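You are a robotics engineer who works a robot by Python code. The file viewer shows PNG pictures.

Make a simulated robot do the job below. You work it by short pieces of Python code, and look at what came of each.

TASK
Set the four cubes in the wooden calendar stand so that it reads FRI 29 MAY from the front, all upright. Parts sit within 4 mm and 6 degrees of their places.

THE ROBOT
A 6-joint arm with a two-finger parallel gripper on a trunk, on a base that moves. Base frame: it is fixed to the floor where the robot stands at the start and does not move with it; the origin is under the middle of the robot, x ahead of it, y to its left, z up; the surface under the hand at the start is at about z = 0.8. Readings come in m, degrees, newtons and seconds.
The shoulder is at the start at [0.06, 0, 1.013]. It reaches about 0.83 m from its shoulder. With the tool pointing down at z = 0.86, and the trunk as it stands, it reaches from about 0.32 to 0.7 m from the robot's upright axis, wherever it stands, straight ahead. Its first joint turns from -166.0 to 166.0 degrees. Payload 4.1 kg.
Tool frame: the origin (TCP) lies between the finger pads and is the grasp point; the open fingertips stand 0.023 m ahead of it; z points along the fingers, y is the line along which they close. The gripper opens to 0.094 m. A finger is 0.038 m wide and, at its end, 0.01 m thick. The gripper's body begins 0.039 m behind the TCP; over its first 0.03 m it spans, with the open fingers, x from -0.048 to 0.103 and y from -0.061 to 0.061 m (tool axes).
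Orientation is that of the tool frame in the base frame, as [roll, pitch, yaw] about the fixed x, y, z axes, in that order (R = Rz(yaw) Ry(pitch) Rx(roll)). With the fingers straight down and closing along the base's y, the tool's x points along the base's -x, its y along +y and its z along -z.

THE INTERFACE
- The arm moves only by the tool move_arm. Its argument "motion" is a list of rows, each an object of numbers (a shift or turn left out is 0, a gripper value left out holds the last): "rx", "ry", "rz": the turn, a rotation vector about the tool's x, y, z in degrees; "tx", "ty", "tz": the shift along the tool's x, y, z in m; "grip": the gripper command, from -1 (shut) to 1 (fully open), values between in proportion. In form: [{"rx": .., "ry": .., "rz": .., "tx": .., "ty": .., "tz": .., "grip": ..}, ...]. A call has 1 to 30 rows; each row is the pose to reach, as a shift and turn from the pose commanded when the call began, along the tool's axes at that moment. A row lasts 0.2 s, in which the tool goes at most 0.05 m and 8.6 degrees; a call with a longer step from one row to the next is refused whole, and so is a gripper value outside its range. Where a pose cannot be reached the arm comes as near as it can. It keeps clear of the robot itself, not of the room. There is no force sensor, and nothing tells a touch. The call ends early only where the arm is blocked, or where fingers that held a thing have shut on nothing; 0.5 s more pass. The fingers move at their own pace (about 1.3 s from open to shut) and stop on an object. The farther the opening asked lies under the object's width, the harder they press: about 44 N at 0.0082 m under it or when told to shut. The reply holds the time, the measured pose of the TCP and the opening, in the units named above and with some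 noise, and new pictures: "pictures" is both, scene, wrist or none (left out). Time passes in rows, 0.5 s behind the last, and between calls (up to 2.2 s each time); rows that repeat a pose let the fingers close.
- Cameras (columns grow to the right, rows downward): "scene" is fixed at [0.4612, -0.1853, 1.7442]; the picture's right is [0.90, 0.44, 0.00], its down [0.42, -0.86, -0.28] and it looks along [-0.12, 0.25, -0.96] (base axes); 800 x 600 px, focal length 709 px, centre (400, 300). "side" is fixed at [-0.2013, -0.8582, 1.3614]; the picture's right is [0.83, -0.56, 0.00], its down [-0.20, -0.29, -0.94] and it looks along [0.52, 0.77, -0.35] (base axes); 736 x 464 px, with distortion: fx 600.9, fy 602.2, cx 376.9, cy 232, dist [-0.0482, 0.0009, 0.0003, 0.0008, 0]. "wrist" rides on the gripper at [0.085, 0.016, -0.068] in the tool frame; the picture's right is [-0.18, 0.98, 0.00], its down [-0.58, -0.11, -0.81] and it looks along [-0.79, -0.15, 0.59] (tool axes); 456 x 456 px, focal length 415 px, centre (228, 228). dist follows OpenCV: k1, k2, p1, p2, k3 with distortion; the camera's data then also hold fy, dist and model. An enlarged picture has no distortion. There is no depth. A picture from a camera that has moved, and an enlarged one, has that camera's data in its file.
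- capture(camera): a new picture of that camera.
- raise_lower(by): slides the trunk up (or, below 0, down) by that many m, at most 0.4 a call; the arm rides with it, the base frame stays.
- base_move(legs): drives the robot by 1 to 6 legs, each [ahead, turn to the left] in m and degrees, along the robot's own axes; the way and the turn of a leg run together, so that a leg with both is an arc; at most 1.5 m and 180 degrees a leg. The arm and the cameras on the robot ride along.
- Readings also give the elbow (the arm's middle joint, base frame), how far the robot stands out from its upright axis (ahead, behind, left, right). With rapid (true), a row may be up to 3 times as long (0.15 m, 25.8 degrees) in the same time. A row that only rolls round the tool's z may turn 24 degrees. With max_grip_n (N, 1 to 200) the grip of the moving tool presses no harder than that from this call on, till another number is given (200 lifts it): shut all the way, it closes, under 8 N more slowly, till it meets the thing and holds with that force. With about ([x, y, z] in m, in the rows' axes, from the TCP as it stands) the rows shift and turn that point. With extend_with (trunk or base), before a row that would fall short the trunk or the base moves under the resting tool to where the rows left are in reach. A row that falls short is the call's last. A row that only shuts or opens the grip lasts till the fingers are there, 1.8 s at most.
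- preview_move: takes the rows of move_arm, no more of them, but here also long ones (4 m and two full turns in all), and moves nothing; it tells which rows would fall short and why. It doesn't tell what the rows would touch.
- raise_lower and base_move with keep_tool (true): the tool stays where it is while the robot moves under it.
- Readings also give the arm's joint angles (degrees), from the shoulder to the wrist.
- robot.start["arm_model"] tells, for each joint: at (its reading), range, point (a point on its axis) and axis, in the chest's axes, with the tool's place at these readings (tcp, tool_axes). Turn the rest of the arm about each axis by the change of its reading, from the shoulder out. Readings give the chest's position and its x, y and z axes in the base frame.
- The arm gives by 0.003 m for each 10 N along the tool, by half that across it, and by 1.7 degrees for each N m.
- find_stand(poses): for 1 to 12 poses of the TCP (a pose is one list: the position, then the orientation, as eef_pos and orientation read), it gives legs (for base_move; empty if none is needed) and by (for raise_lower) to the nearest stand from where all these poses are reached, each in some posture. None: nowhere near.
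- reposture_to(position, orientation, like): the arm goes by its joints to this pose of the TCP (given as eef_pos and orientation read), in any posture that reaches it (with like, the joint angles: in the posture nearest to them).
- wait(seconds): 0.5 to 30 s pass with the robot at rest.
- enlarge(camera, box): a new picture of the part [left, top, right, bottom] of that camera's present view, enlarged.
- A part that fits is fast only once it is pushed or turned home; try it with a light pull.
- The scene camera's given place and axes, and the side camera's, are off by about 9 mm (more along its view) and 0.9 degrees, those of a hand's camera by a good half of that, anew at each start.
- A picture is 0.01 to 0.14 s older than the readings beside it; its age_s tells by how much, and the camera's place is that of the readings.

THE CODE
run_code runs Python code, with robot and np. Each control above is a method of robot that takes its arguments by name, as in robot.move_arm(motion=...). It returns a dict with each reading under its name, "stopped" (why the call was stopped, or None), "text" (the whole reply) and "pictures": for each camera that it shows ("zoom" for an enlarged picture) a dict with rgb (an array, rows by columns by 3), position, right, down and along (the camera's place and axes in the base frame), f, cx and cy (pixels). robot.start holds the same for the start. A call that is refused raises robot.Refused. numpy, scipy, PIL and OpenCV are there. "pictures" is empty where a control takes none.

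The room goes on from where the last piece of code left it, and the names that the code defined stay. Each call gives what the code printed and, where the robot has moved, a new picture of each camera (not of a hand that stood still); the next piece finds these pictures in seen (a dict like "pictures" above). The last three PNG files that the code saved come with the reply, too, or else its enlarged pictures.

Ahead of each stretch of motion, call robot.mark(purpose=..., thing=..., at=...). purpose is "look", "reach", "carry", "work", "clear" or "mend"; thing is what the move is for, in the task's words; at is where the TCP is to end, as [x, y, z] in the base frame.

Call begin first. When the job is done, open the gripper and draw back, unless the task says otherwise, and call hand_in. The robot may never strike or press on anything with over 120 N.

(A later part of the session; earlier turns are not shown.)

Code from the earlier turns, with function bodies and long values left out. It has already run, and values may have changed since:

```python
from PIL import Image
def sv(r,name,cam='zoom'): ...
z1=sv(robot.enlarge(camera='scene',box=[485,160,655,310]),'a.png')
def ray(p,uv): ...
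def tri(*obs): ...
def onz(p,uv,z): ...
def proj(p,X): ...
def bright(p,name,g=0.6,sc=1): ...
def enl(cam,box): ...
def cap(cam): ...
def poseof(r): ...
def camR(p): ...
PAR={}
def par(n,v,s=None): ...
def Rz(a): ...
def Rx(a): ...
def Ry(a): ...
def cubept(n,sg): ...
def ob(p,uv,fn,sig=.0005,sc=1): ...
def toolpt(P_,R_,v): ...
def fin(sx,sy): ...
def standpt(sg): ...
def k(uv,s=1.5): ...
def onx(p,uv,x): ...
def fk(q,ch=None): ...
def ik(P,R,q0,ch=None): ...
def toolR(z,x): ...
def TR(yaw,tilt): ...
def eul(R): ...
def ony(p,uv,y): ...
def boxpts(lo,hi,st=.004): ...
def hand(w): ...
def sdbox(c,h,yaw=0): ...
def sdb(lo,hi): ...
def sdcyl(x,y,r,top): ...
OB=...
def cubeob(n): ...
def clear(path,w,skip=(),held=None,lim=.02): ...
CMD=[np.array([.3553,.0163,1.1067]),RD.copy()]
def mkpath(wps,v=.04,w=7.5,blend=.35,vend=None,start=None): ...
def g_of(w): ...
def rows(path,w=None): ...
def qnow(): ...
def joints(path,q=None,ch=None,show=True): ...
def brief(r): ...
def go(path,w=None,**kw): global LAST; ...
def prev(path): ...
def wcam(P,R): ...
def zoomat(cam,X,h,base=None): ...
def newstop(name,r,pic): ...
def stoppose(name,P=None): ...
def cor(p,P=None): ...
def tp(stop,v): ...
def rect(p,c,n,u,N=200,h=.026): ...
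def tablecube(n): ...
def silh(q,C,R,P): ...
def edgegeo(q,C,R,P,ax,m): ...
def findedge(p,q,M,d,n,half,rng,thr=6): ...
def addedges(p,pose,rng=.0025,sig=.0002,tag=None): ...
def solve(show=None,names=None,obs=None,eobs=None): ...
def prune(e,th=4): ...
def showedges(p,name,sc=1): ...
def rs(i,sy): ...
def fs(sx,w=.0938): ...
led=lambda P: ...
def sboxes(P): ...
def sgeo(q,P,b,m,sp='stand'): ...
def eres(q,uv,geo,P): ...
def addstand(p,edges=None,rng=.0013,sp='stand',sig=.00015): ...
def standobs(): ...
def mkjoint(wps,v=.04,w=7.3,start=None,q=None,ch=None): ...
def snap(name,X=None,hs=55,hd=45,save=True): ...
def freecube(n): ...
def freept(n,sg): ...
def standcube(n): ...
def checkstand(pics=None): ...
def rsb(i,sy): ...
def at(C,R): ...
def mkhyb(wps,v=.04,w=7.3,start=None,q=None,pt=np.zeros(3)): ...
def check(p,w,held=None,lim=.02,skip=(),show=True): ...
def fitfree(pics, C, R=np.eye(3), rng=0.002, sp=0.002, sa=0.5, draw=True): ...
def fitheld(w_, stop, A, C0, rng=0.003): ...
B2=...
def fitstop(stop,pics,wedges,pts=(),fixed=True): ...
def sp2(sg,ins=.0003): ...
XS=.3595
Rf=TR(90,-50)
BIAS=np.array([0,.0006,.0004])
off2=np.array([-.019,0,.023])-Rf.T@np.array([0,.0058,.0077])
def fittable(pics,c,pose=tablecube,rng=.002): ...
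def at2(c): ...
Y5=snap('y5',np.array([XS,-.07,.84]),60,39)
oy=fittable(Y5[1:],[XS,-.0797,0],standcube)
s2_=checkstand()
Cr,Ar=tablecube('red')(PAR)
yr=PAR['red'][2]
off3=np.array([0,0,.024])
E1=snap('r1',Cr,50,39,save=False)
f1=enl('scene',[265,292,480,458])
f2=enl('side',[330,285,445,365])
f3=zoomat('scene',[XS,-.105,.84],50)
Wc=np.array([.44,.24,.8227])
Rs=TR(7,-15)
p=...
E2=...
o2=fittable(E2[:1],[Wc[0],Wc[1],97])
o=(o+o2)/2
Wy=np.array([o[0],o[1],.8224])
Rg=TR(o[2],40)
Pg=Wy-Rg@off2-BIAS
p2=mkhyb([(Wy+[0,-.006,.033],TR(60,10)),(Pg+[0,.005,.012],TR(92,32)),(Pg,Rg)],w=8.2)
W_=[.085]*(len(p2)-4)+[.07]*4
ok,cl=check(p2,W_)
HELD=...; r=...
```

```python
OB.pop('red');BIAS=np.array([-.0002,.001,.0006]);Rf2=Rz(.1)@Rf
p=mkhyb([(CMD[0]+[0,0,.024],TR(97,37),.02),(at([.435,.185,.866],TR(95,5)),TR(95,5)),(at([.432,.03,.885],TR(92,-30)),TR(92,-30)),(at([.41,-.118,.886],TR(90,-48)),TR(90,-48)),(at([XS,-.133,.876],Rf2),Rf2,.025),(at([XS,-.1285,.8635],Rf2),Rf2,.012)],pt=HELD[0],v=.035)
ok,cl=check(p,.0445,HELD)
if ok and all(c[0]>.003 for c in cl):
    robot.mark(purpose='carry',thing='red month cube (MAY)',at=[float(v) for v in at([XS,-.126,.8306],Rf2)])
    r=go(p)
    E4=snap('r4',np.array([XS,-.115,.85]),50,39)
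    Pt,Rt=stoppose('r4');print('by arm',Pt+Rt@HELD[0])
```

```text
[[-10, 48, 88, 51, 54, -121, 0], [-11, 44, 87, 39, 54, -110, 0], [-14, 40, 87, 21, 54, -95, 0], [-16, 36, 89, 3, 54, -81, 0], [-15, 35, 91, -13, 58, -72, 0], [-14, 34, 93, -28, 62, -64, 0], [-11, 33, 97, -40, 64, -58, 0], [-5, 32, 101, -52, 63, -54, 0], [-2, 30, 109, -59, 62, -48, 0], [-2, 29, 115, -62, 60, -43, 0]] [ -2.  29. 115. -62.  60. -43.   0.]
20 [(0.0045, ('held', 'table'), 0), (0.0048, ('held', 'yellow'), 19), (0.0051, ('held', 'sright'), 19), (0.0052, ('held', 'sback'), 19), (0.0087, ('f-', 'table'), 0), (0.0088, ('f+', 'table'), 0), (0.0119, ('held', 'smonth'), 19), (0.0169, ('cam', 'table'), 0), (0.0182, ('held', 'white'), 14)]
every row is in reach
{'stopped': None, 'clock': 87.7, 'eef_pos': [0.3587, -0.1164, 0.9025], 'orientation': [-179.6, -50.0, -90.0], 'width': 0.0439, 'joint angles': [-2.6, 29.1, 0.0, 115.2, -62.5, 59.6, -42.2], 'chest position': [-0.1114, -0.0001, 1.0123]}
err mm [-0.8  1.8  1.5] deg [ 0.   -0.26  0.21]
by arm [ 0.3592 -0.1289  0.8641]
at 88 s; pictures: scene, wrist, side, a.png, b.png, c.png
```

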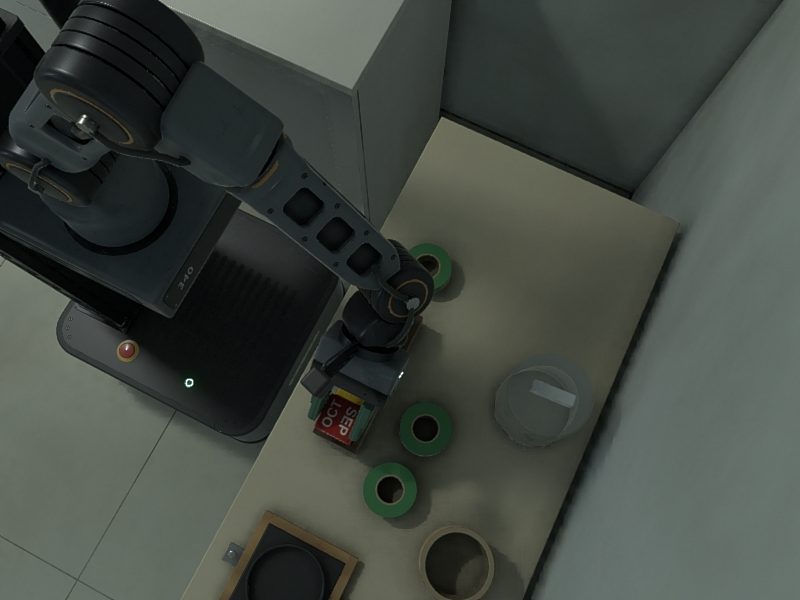

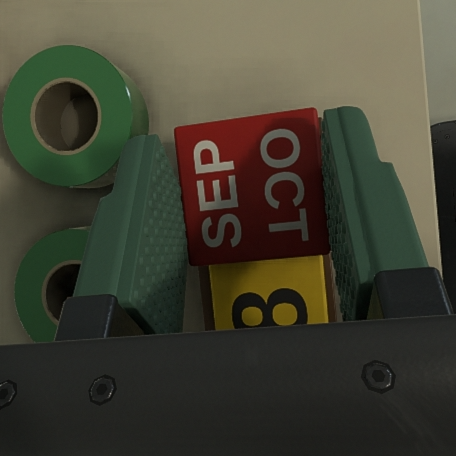

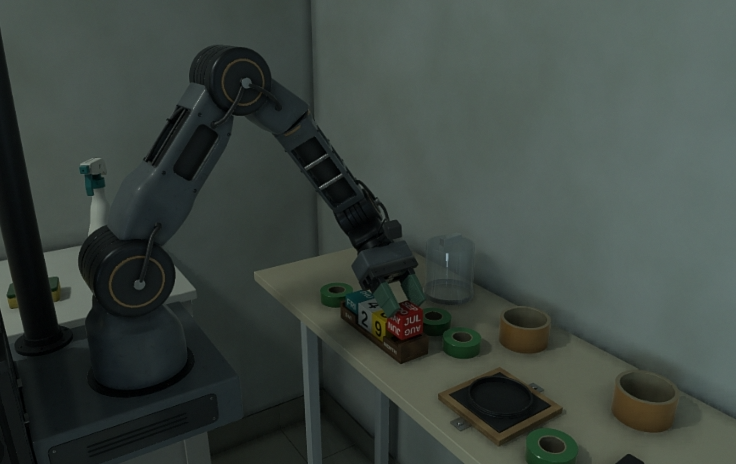

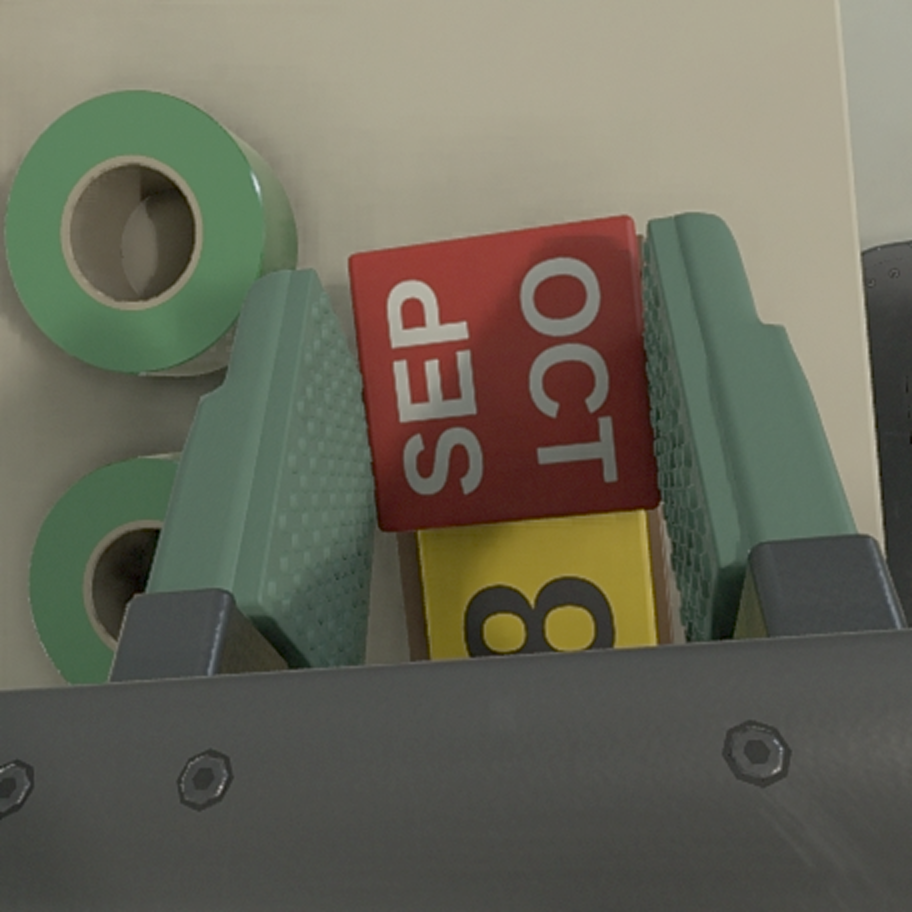

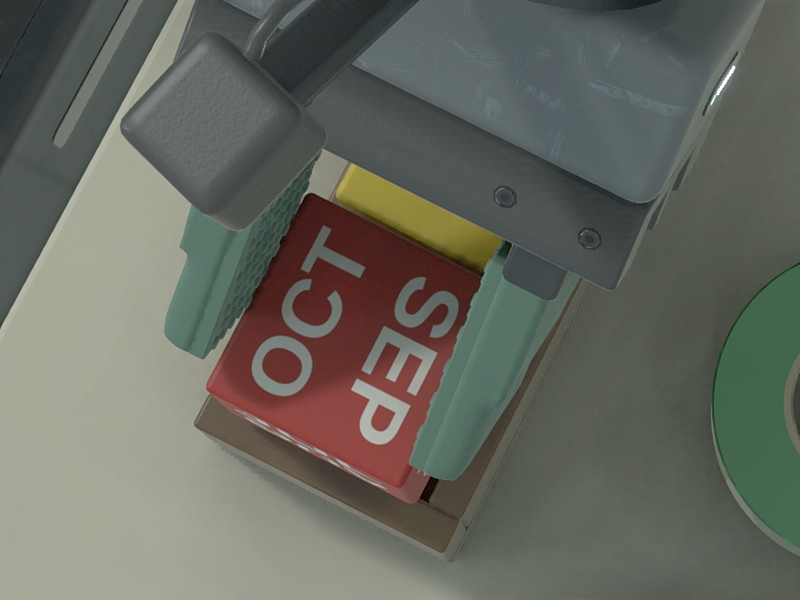

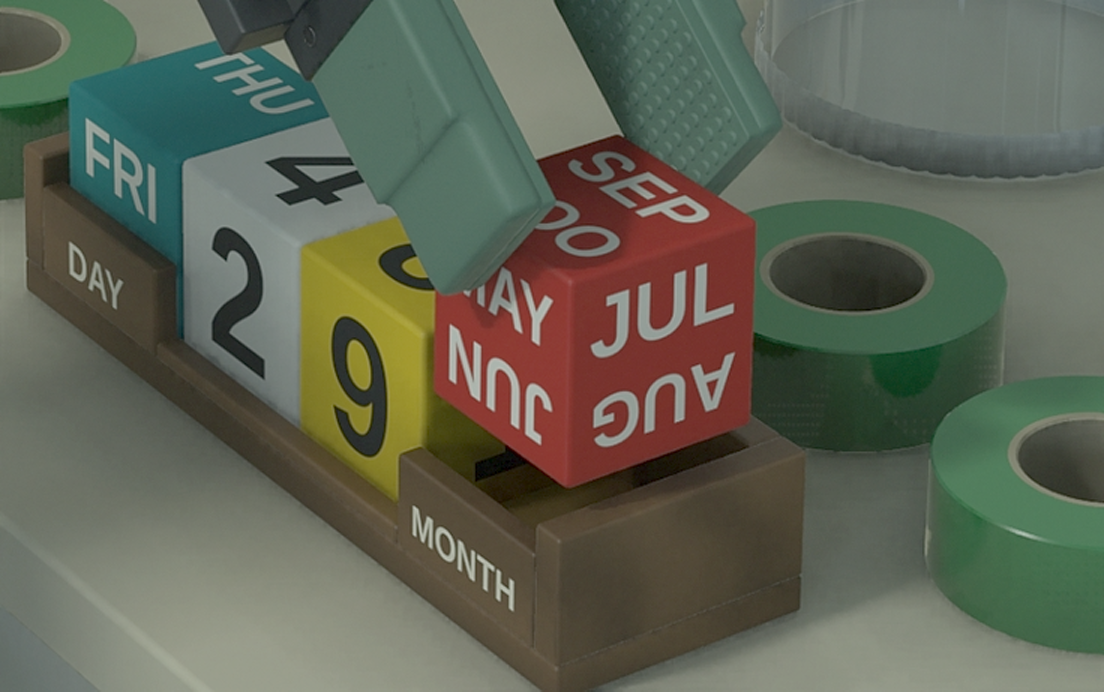

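```python
C,R=fitstop('r4',E4,None)
C2,R2=fitfree(E4[1:],C)
oy=fittable((f3,f2,f1),[XS,-.0797,0],standcube);checkstand((E4[1],E4[2],f1))
print('right wall',PAR['stand'][1]-PAR['stand'][4]+PAR['sw'][0],'yellow face',oy[1]-.0225)
q=cor(E4[0]);print('yellow edges by wrist',onz(q,k((422,590),2),.8525),onz(q,k((653,590),2),.8525))
```

```text
median 0.453886026812364 outliers []
[('sc', None, 0.4), ('sc', None, 0.5), ('sc', None, 1.0), ('si', None, 0.1), ('si', None, 0.6), ('si', None, 0.5), ('si', None, 0.3), ('si', None, 0.2), ('si', None, 0.5)]
cube [ 0.3591 -0.1289  0.8641] rot [-0.0062 -0.1381  0.105 ] bias [-0.0007  0.0006  0.0012]
tmp [ 0.359  -0.1289  0.8641 -0.0307  0.025  -0.0333] +- [0.0001 0.0001 0.0001 0.2218 0.2624 0.2186]
median 0.3834583103817072 outliers []
edges ['scene', 'scene', 'scene', 'side', 'side', 'side', 'side', 'side', 'side']
[ 0.3597 -0.0802 -0.4102] 15 edges
median 1.121814736746612 outliers [(np.int64(1), 'scene', 10.6), (np.int64(2), 'side', 6.3), (np.int64(18), 'scene', 6.6)]
median 0.7953590617333092 outliers []
stand shift [ 0.0001 -0.0001  0.0398] 16
right wall -0.14938042597802073 yellow face -0.1026964591498904
yellow edges by wrist [ 0.3824 -0.0895  0.8525] [ 0.337  -0.086   0.8525]
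at 88 s; pictures: a.png, b.png, c.png
```

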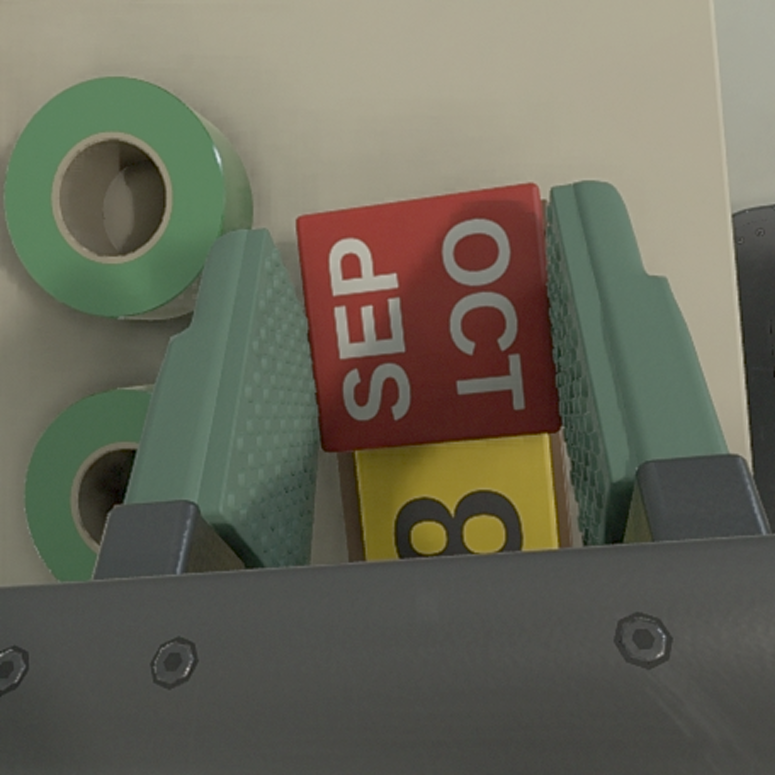

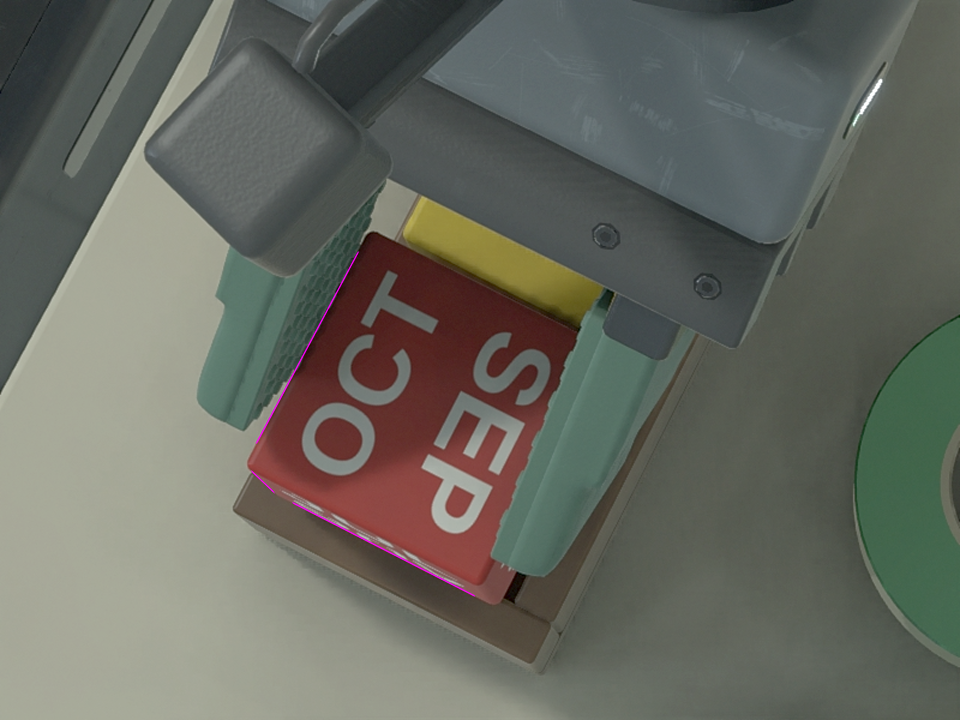

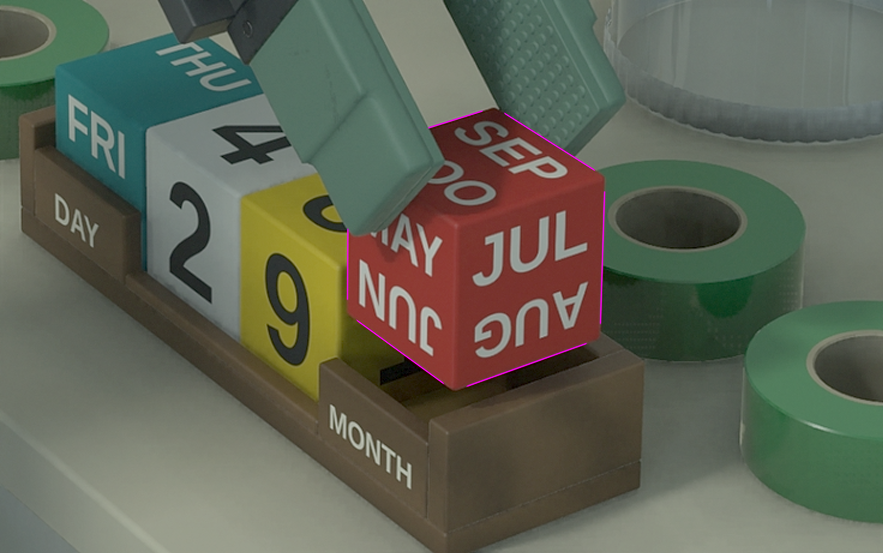

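```python
d=C-(CMD[0]+CMD[1]@HELD[0]);R_=Rz(-.15)@CMD[1]
p=mkpath([(at2([.3594,-.1256,.8622]),R_,.003),(at2([XS,-.1257,.848]),R_,.006),(at2([XS,-.1259,.8308]),R_,.008)])
print(np.array([x[0]+x[1]@HELD[0]+d for x in p]))
robot.mark(purpose='carry',thing='red month cube (MAY)',at=[float(v) for v in p[-1][0]])
r=go(p)
E5=snap('r5',np.array([XS,-.115,.84]),50,39)
H2=fitheld(E5[0],'r5',np.eye(3),np.array([XS,-.1259,.8308]))
if np.linalg.norm(H2[0]-HELD[0])<.0012:
    robot.mark(purpose='clear',thing='red month cube (MAY)',at=[.36,-.03,1.02])
    p=mkhyb([(CMD[0]+[0,.004,.04],CMD[1],.03),(np.array([.36,-.03,1.02]),TR(80,-35))]);print(clear(p,.075))
    r=go([tuple(CMD)]+p,[.075]+[.094]*len(p))
    F1=enl('scene',[265,292,480,458]);F2=enl('side',[330,285,445,365]);bright(F1,'b.png');bright(F2,'c.png',sc=1.5)
```

```text
[[ 0.3591 -0.1282  0.8637]
 [ 0.3593 -0.1266  0.8621]
 [ 0.3594 -0.1257  0.8581]
 [ 0.3595 -0.1257  0.8524]
 [ 0.3595 -0.1257  0.8461]
 [ 0.3595 -0.1258  0.8388]
 [ 0.3595 -0.1259  0.8328]
 [ 0.3595 -0.1259  0.8308]]
{'stopped': None, 'clock': 89.6, 'eef_pos': [0.359, -0.1136, 0.868], 'orientation': [-179.8, -50.1, -90.3], 'width': 0.0439, 'joint angles': [-2.9, 34.2, 0.0, 114.4, -64.4, 58.1, -37.5], 'chest position': [-0.1114, -0.0001, 1.0123]}
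err mm [-1.   1.6  0.3] deg [-0.1  -0.13 -0.1 ]
[2.8 3.1 3.6 3.1]
held [-0.0204  0.0002  0.0308] centre [ 0.3589 -0.1251  0.8328]
at 90 s; pictures: scene, wrist, side, a.png, b.png, c.png
```

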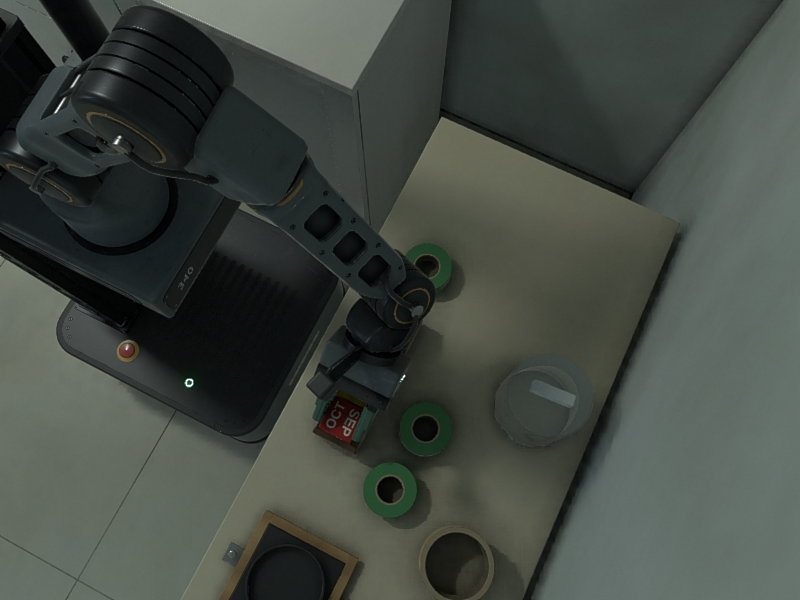

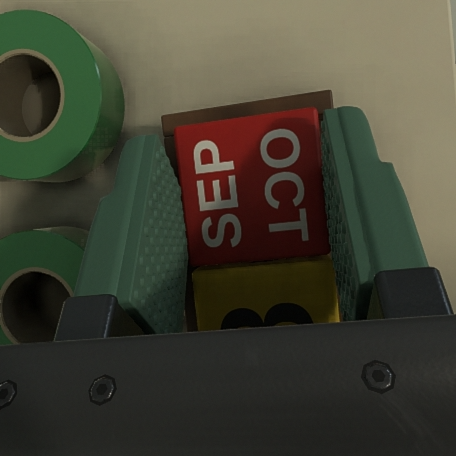

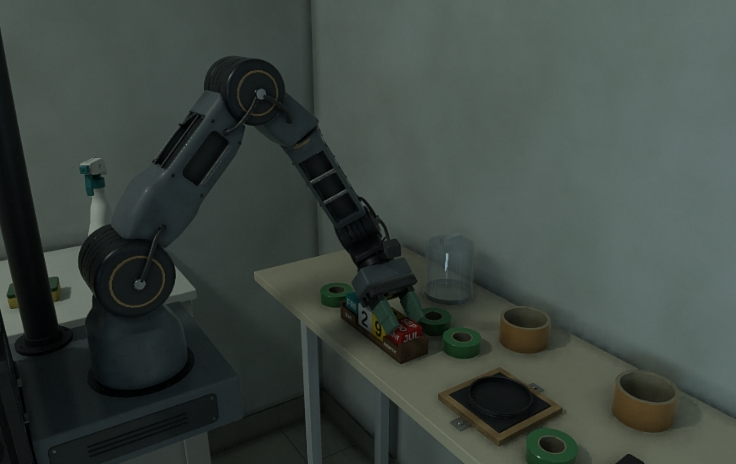

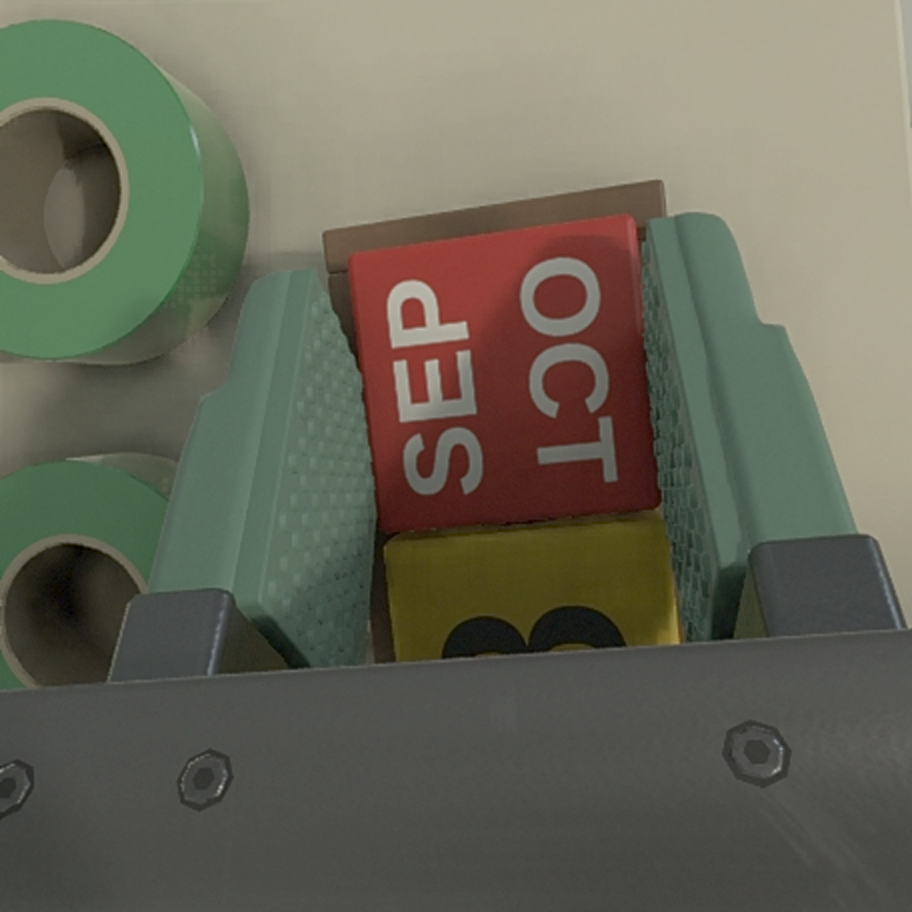

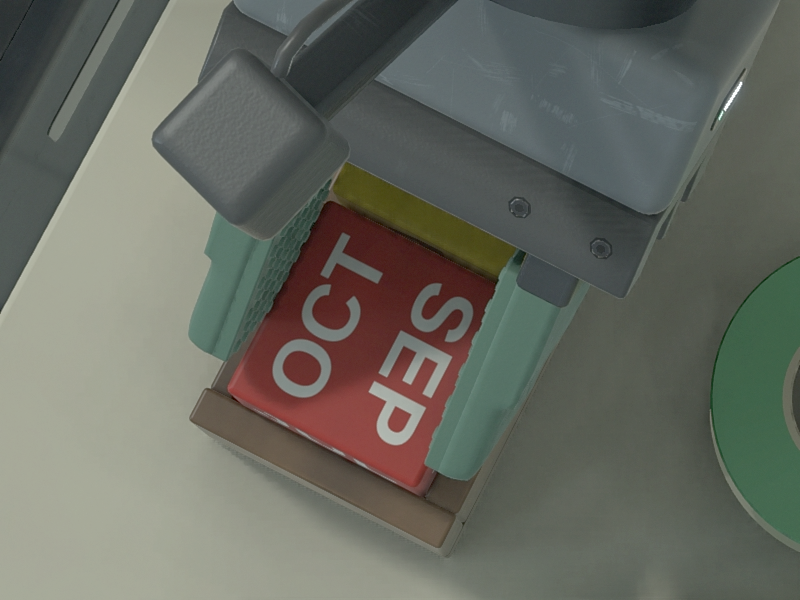

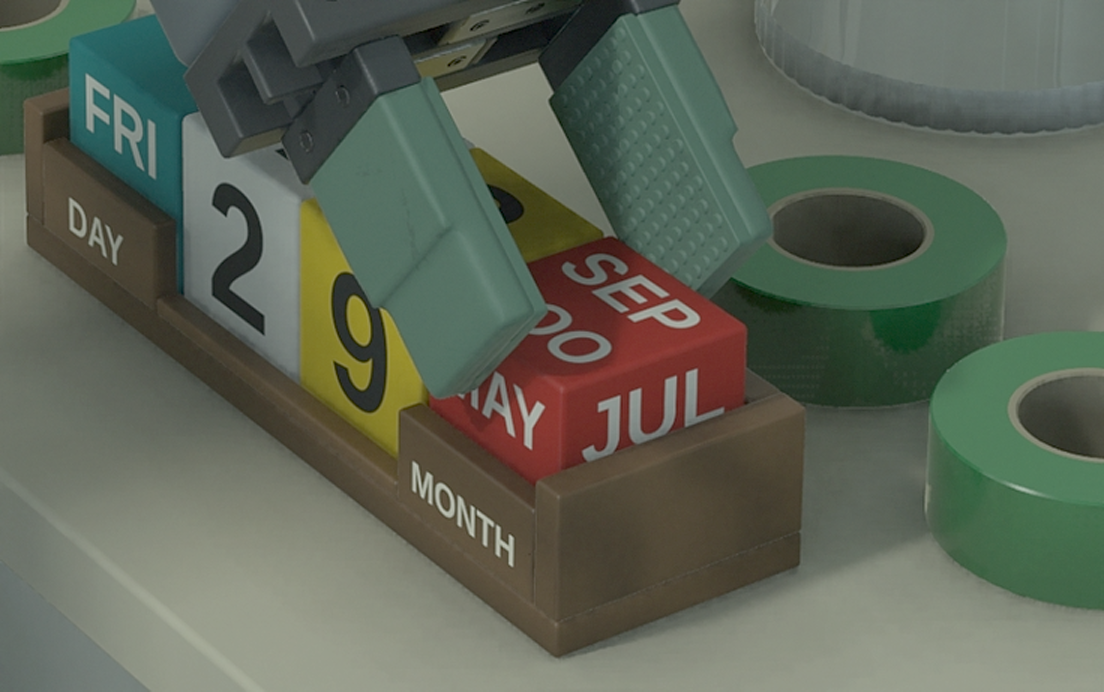

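```python
p=mkhyb([(CMD[0]+[0,.004,.04],CMD[1],.03),(np.array([.36,.0,1.02]),TR(85,-42))]);print(clear(p,.075))
robot.mark(purpose='clear',thing='red month cube (MAY)',at=[.36,0.0,1.02])
r=go([tuple(CMD)]+p,[.07]+[.094]*len(p))
F1=enl('scene',[265,292,480,458]);F2=enl('side',[330,285,445,365]);bright(F1,'b.png');bright(F2,'c.png',sc=1.5)
checkstand((F1,F2))
for i,n in enumerate(('teal','white','yellow','red')):
    y=PAR['stand'][1]+(1.5-i)*.045;print(n,'nominal',round(y,4),end=' ');fittable((F1,F2),[XS,y,0],standcube,.0015)
```

```text
[(0.0136, ('f-', 'sback'), 0), (0.0162, ('f+', 'yellow'), 0), (0.0166, ('f-', 'yellow'), 0), (0.019, ('box', 'white'), 0)]
{'stopped': None, 'clock': 92.3, 'eef_pos': [0.3596, 0.002, 1.0221], 'orientation': [-179.6, -42.0, -95.1], 'width': 0.094, 'joint angles': [-15.9, 17.9, 0.0, 103.7, -39.7, 79.0, -53.9], 'chest position': [-0.1117, -0.0002, 1.0123]}
err mm [-0.4  2.   2.1] deg [-0.03 -0.3   0.17]
median 0.7879422777850964 outliers [(np.int64(0), 'scene', 4.8), (np.int64(1), 'scene', 7.4), (np.int64(5), 'scene', 6.4), (np.int64(6), 'side', 8.1), (np.int64(7), 'side', 5.8)]
median 0.48369709458063626 outliers []
stand shift [ 0.0001 -0.      0.0169] 13
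teal nominal 0.0094 [ 0.3591  0.0098 -0.4727] 7 edges
white nominal -0.0356 [ 0.3599 -0.0349 -0.6933] 8 edges
yellow nominal -0.0806 [ 0.3597 -0.0802 -0.5047] 7 edges
red nominal -0.1256 [ 0.3598 -0.1263 -0.3249] 10 edges
at 92 s; pictures: scene, wrist, side, b.png, c.png
```

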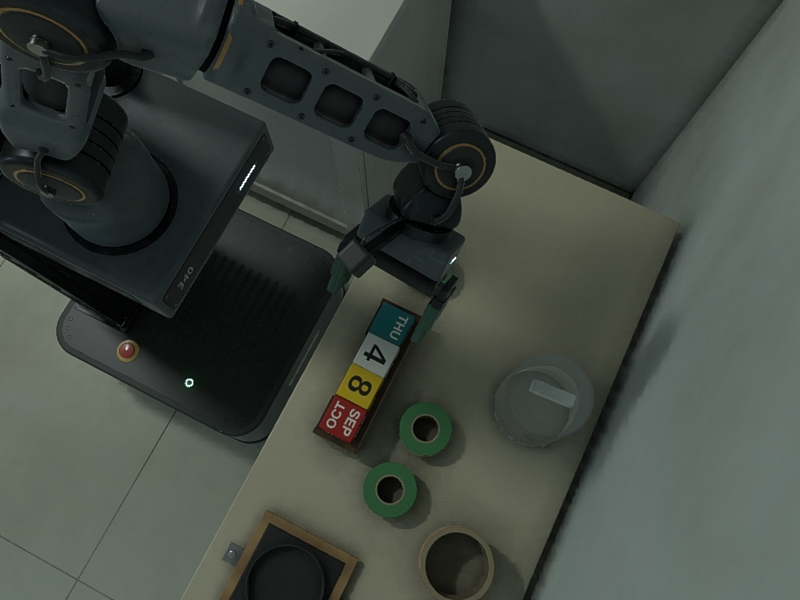

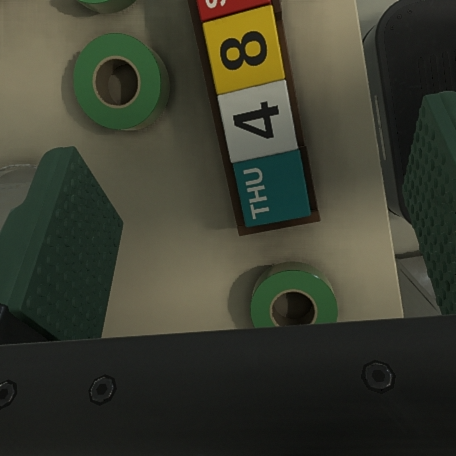

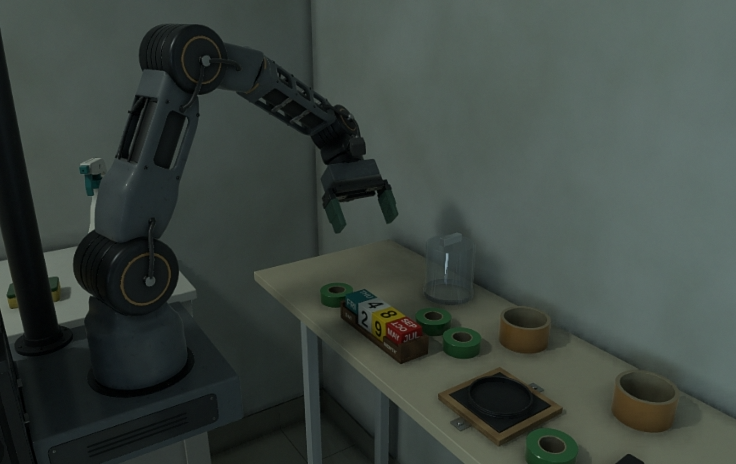

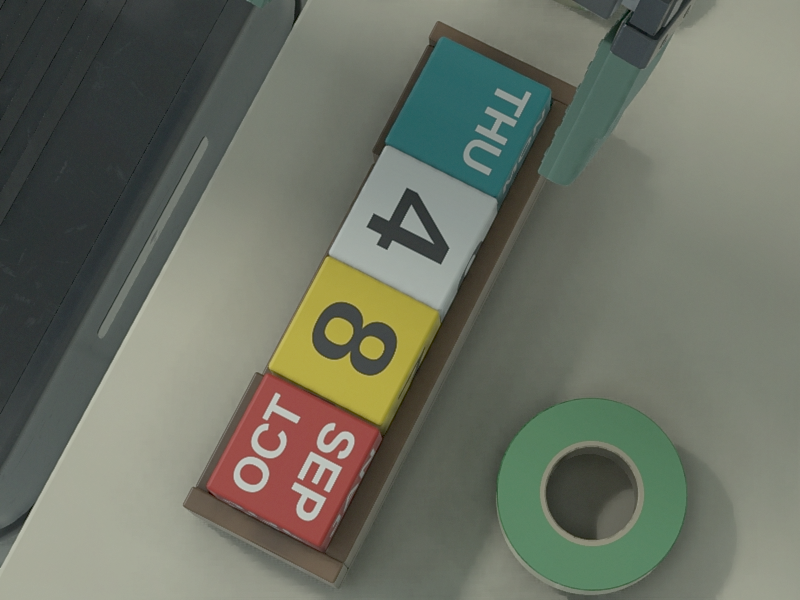

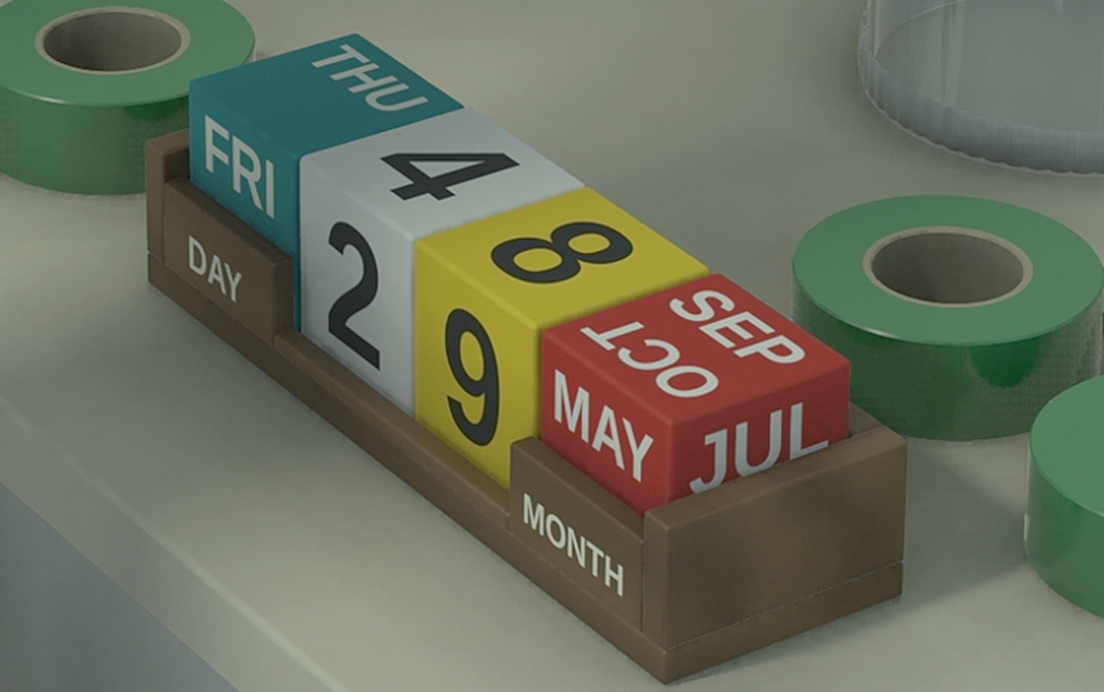

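Request:
hand_in()

```text
Handed in.
```

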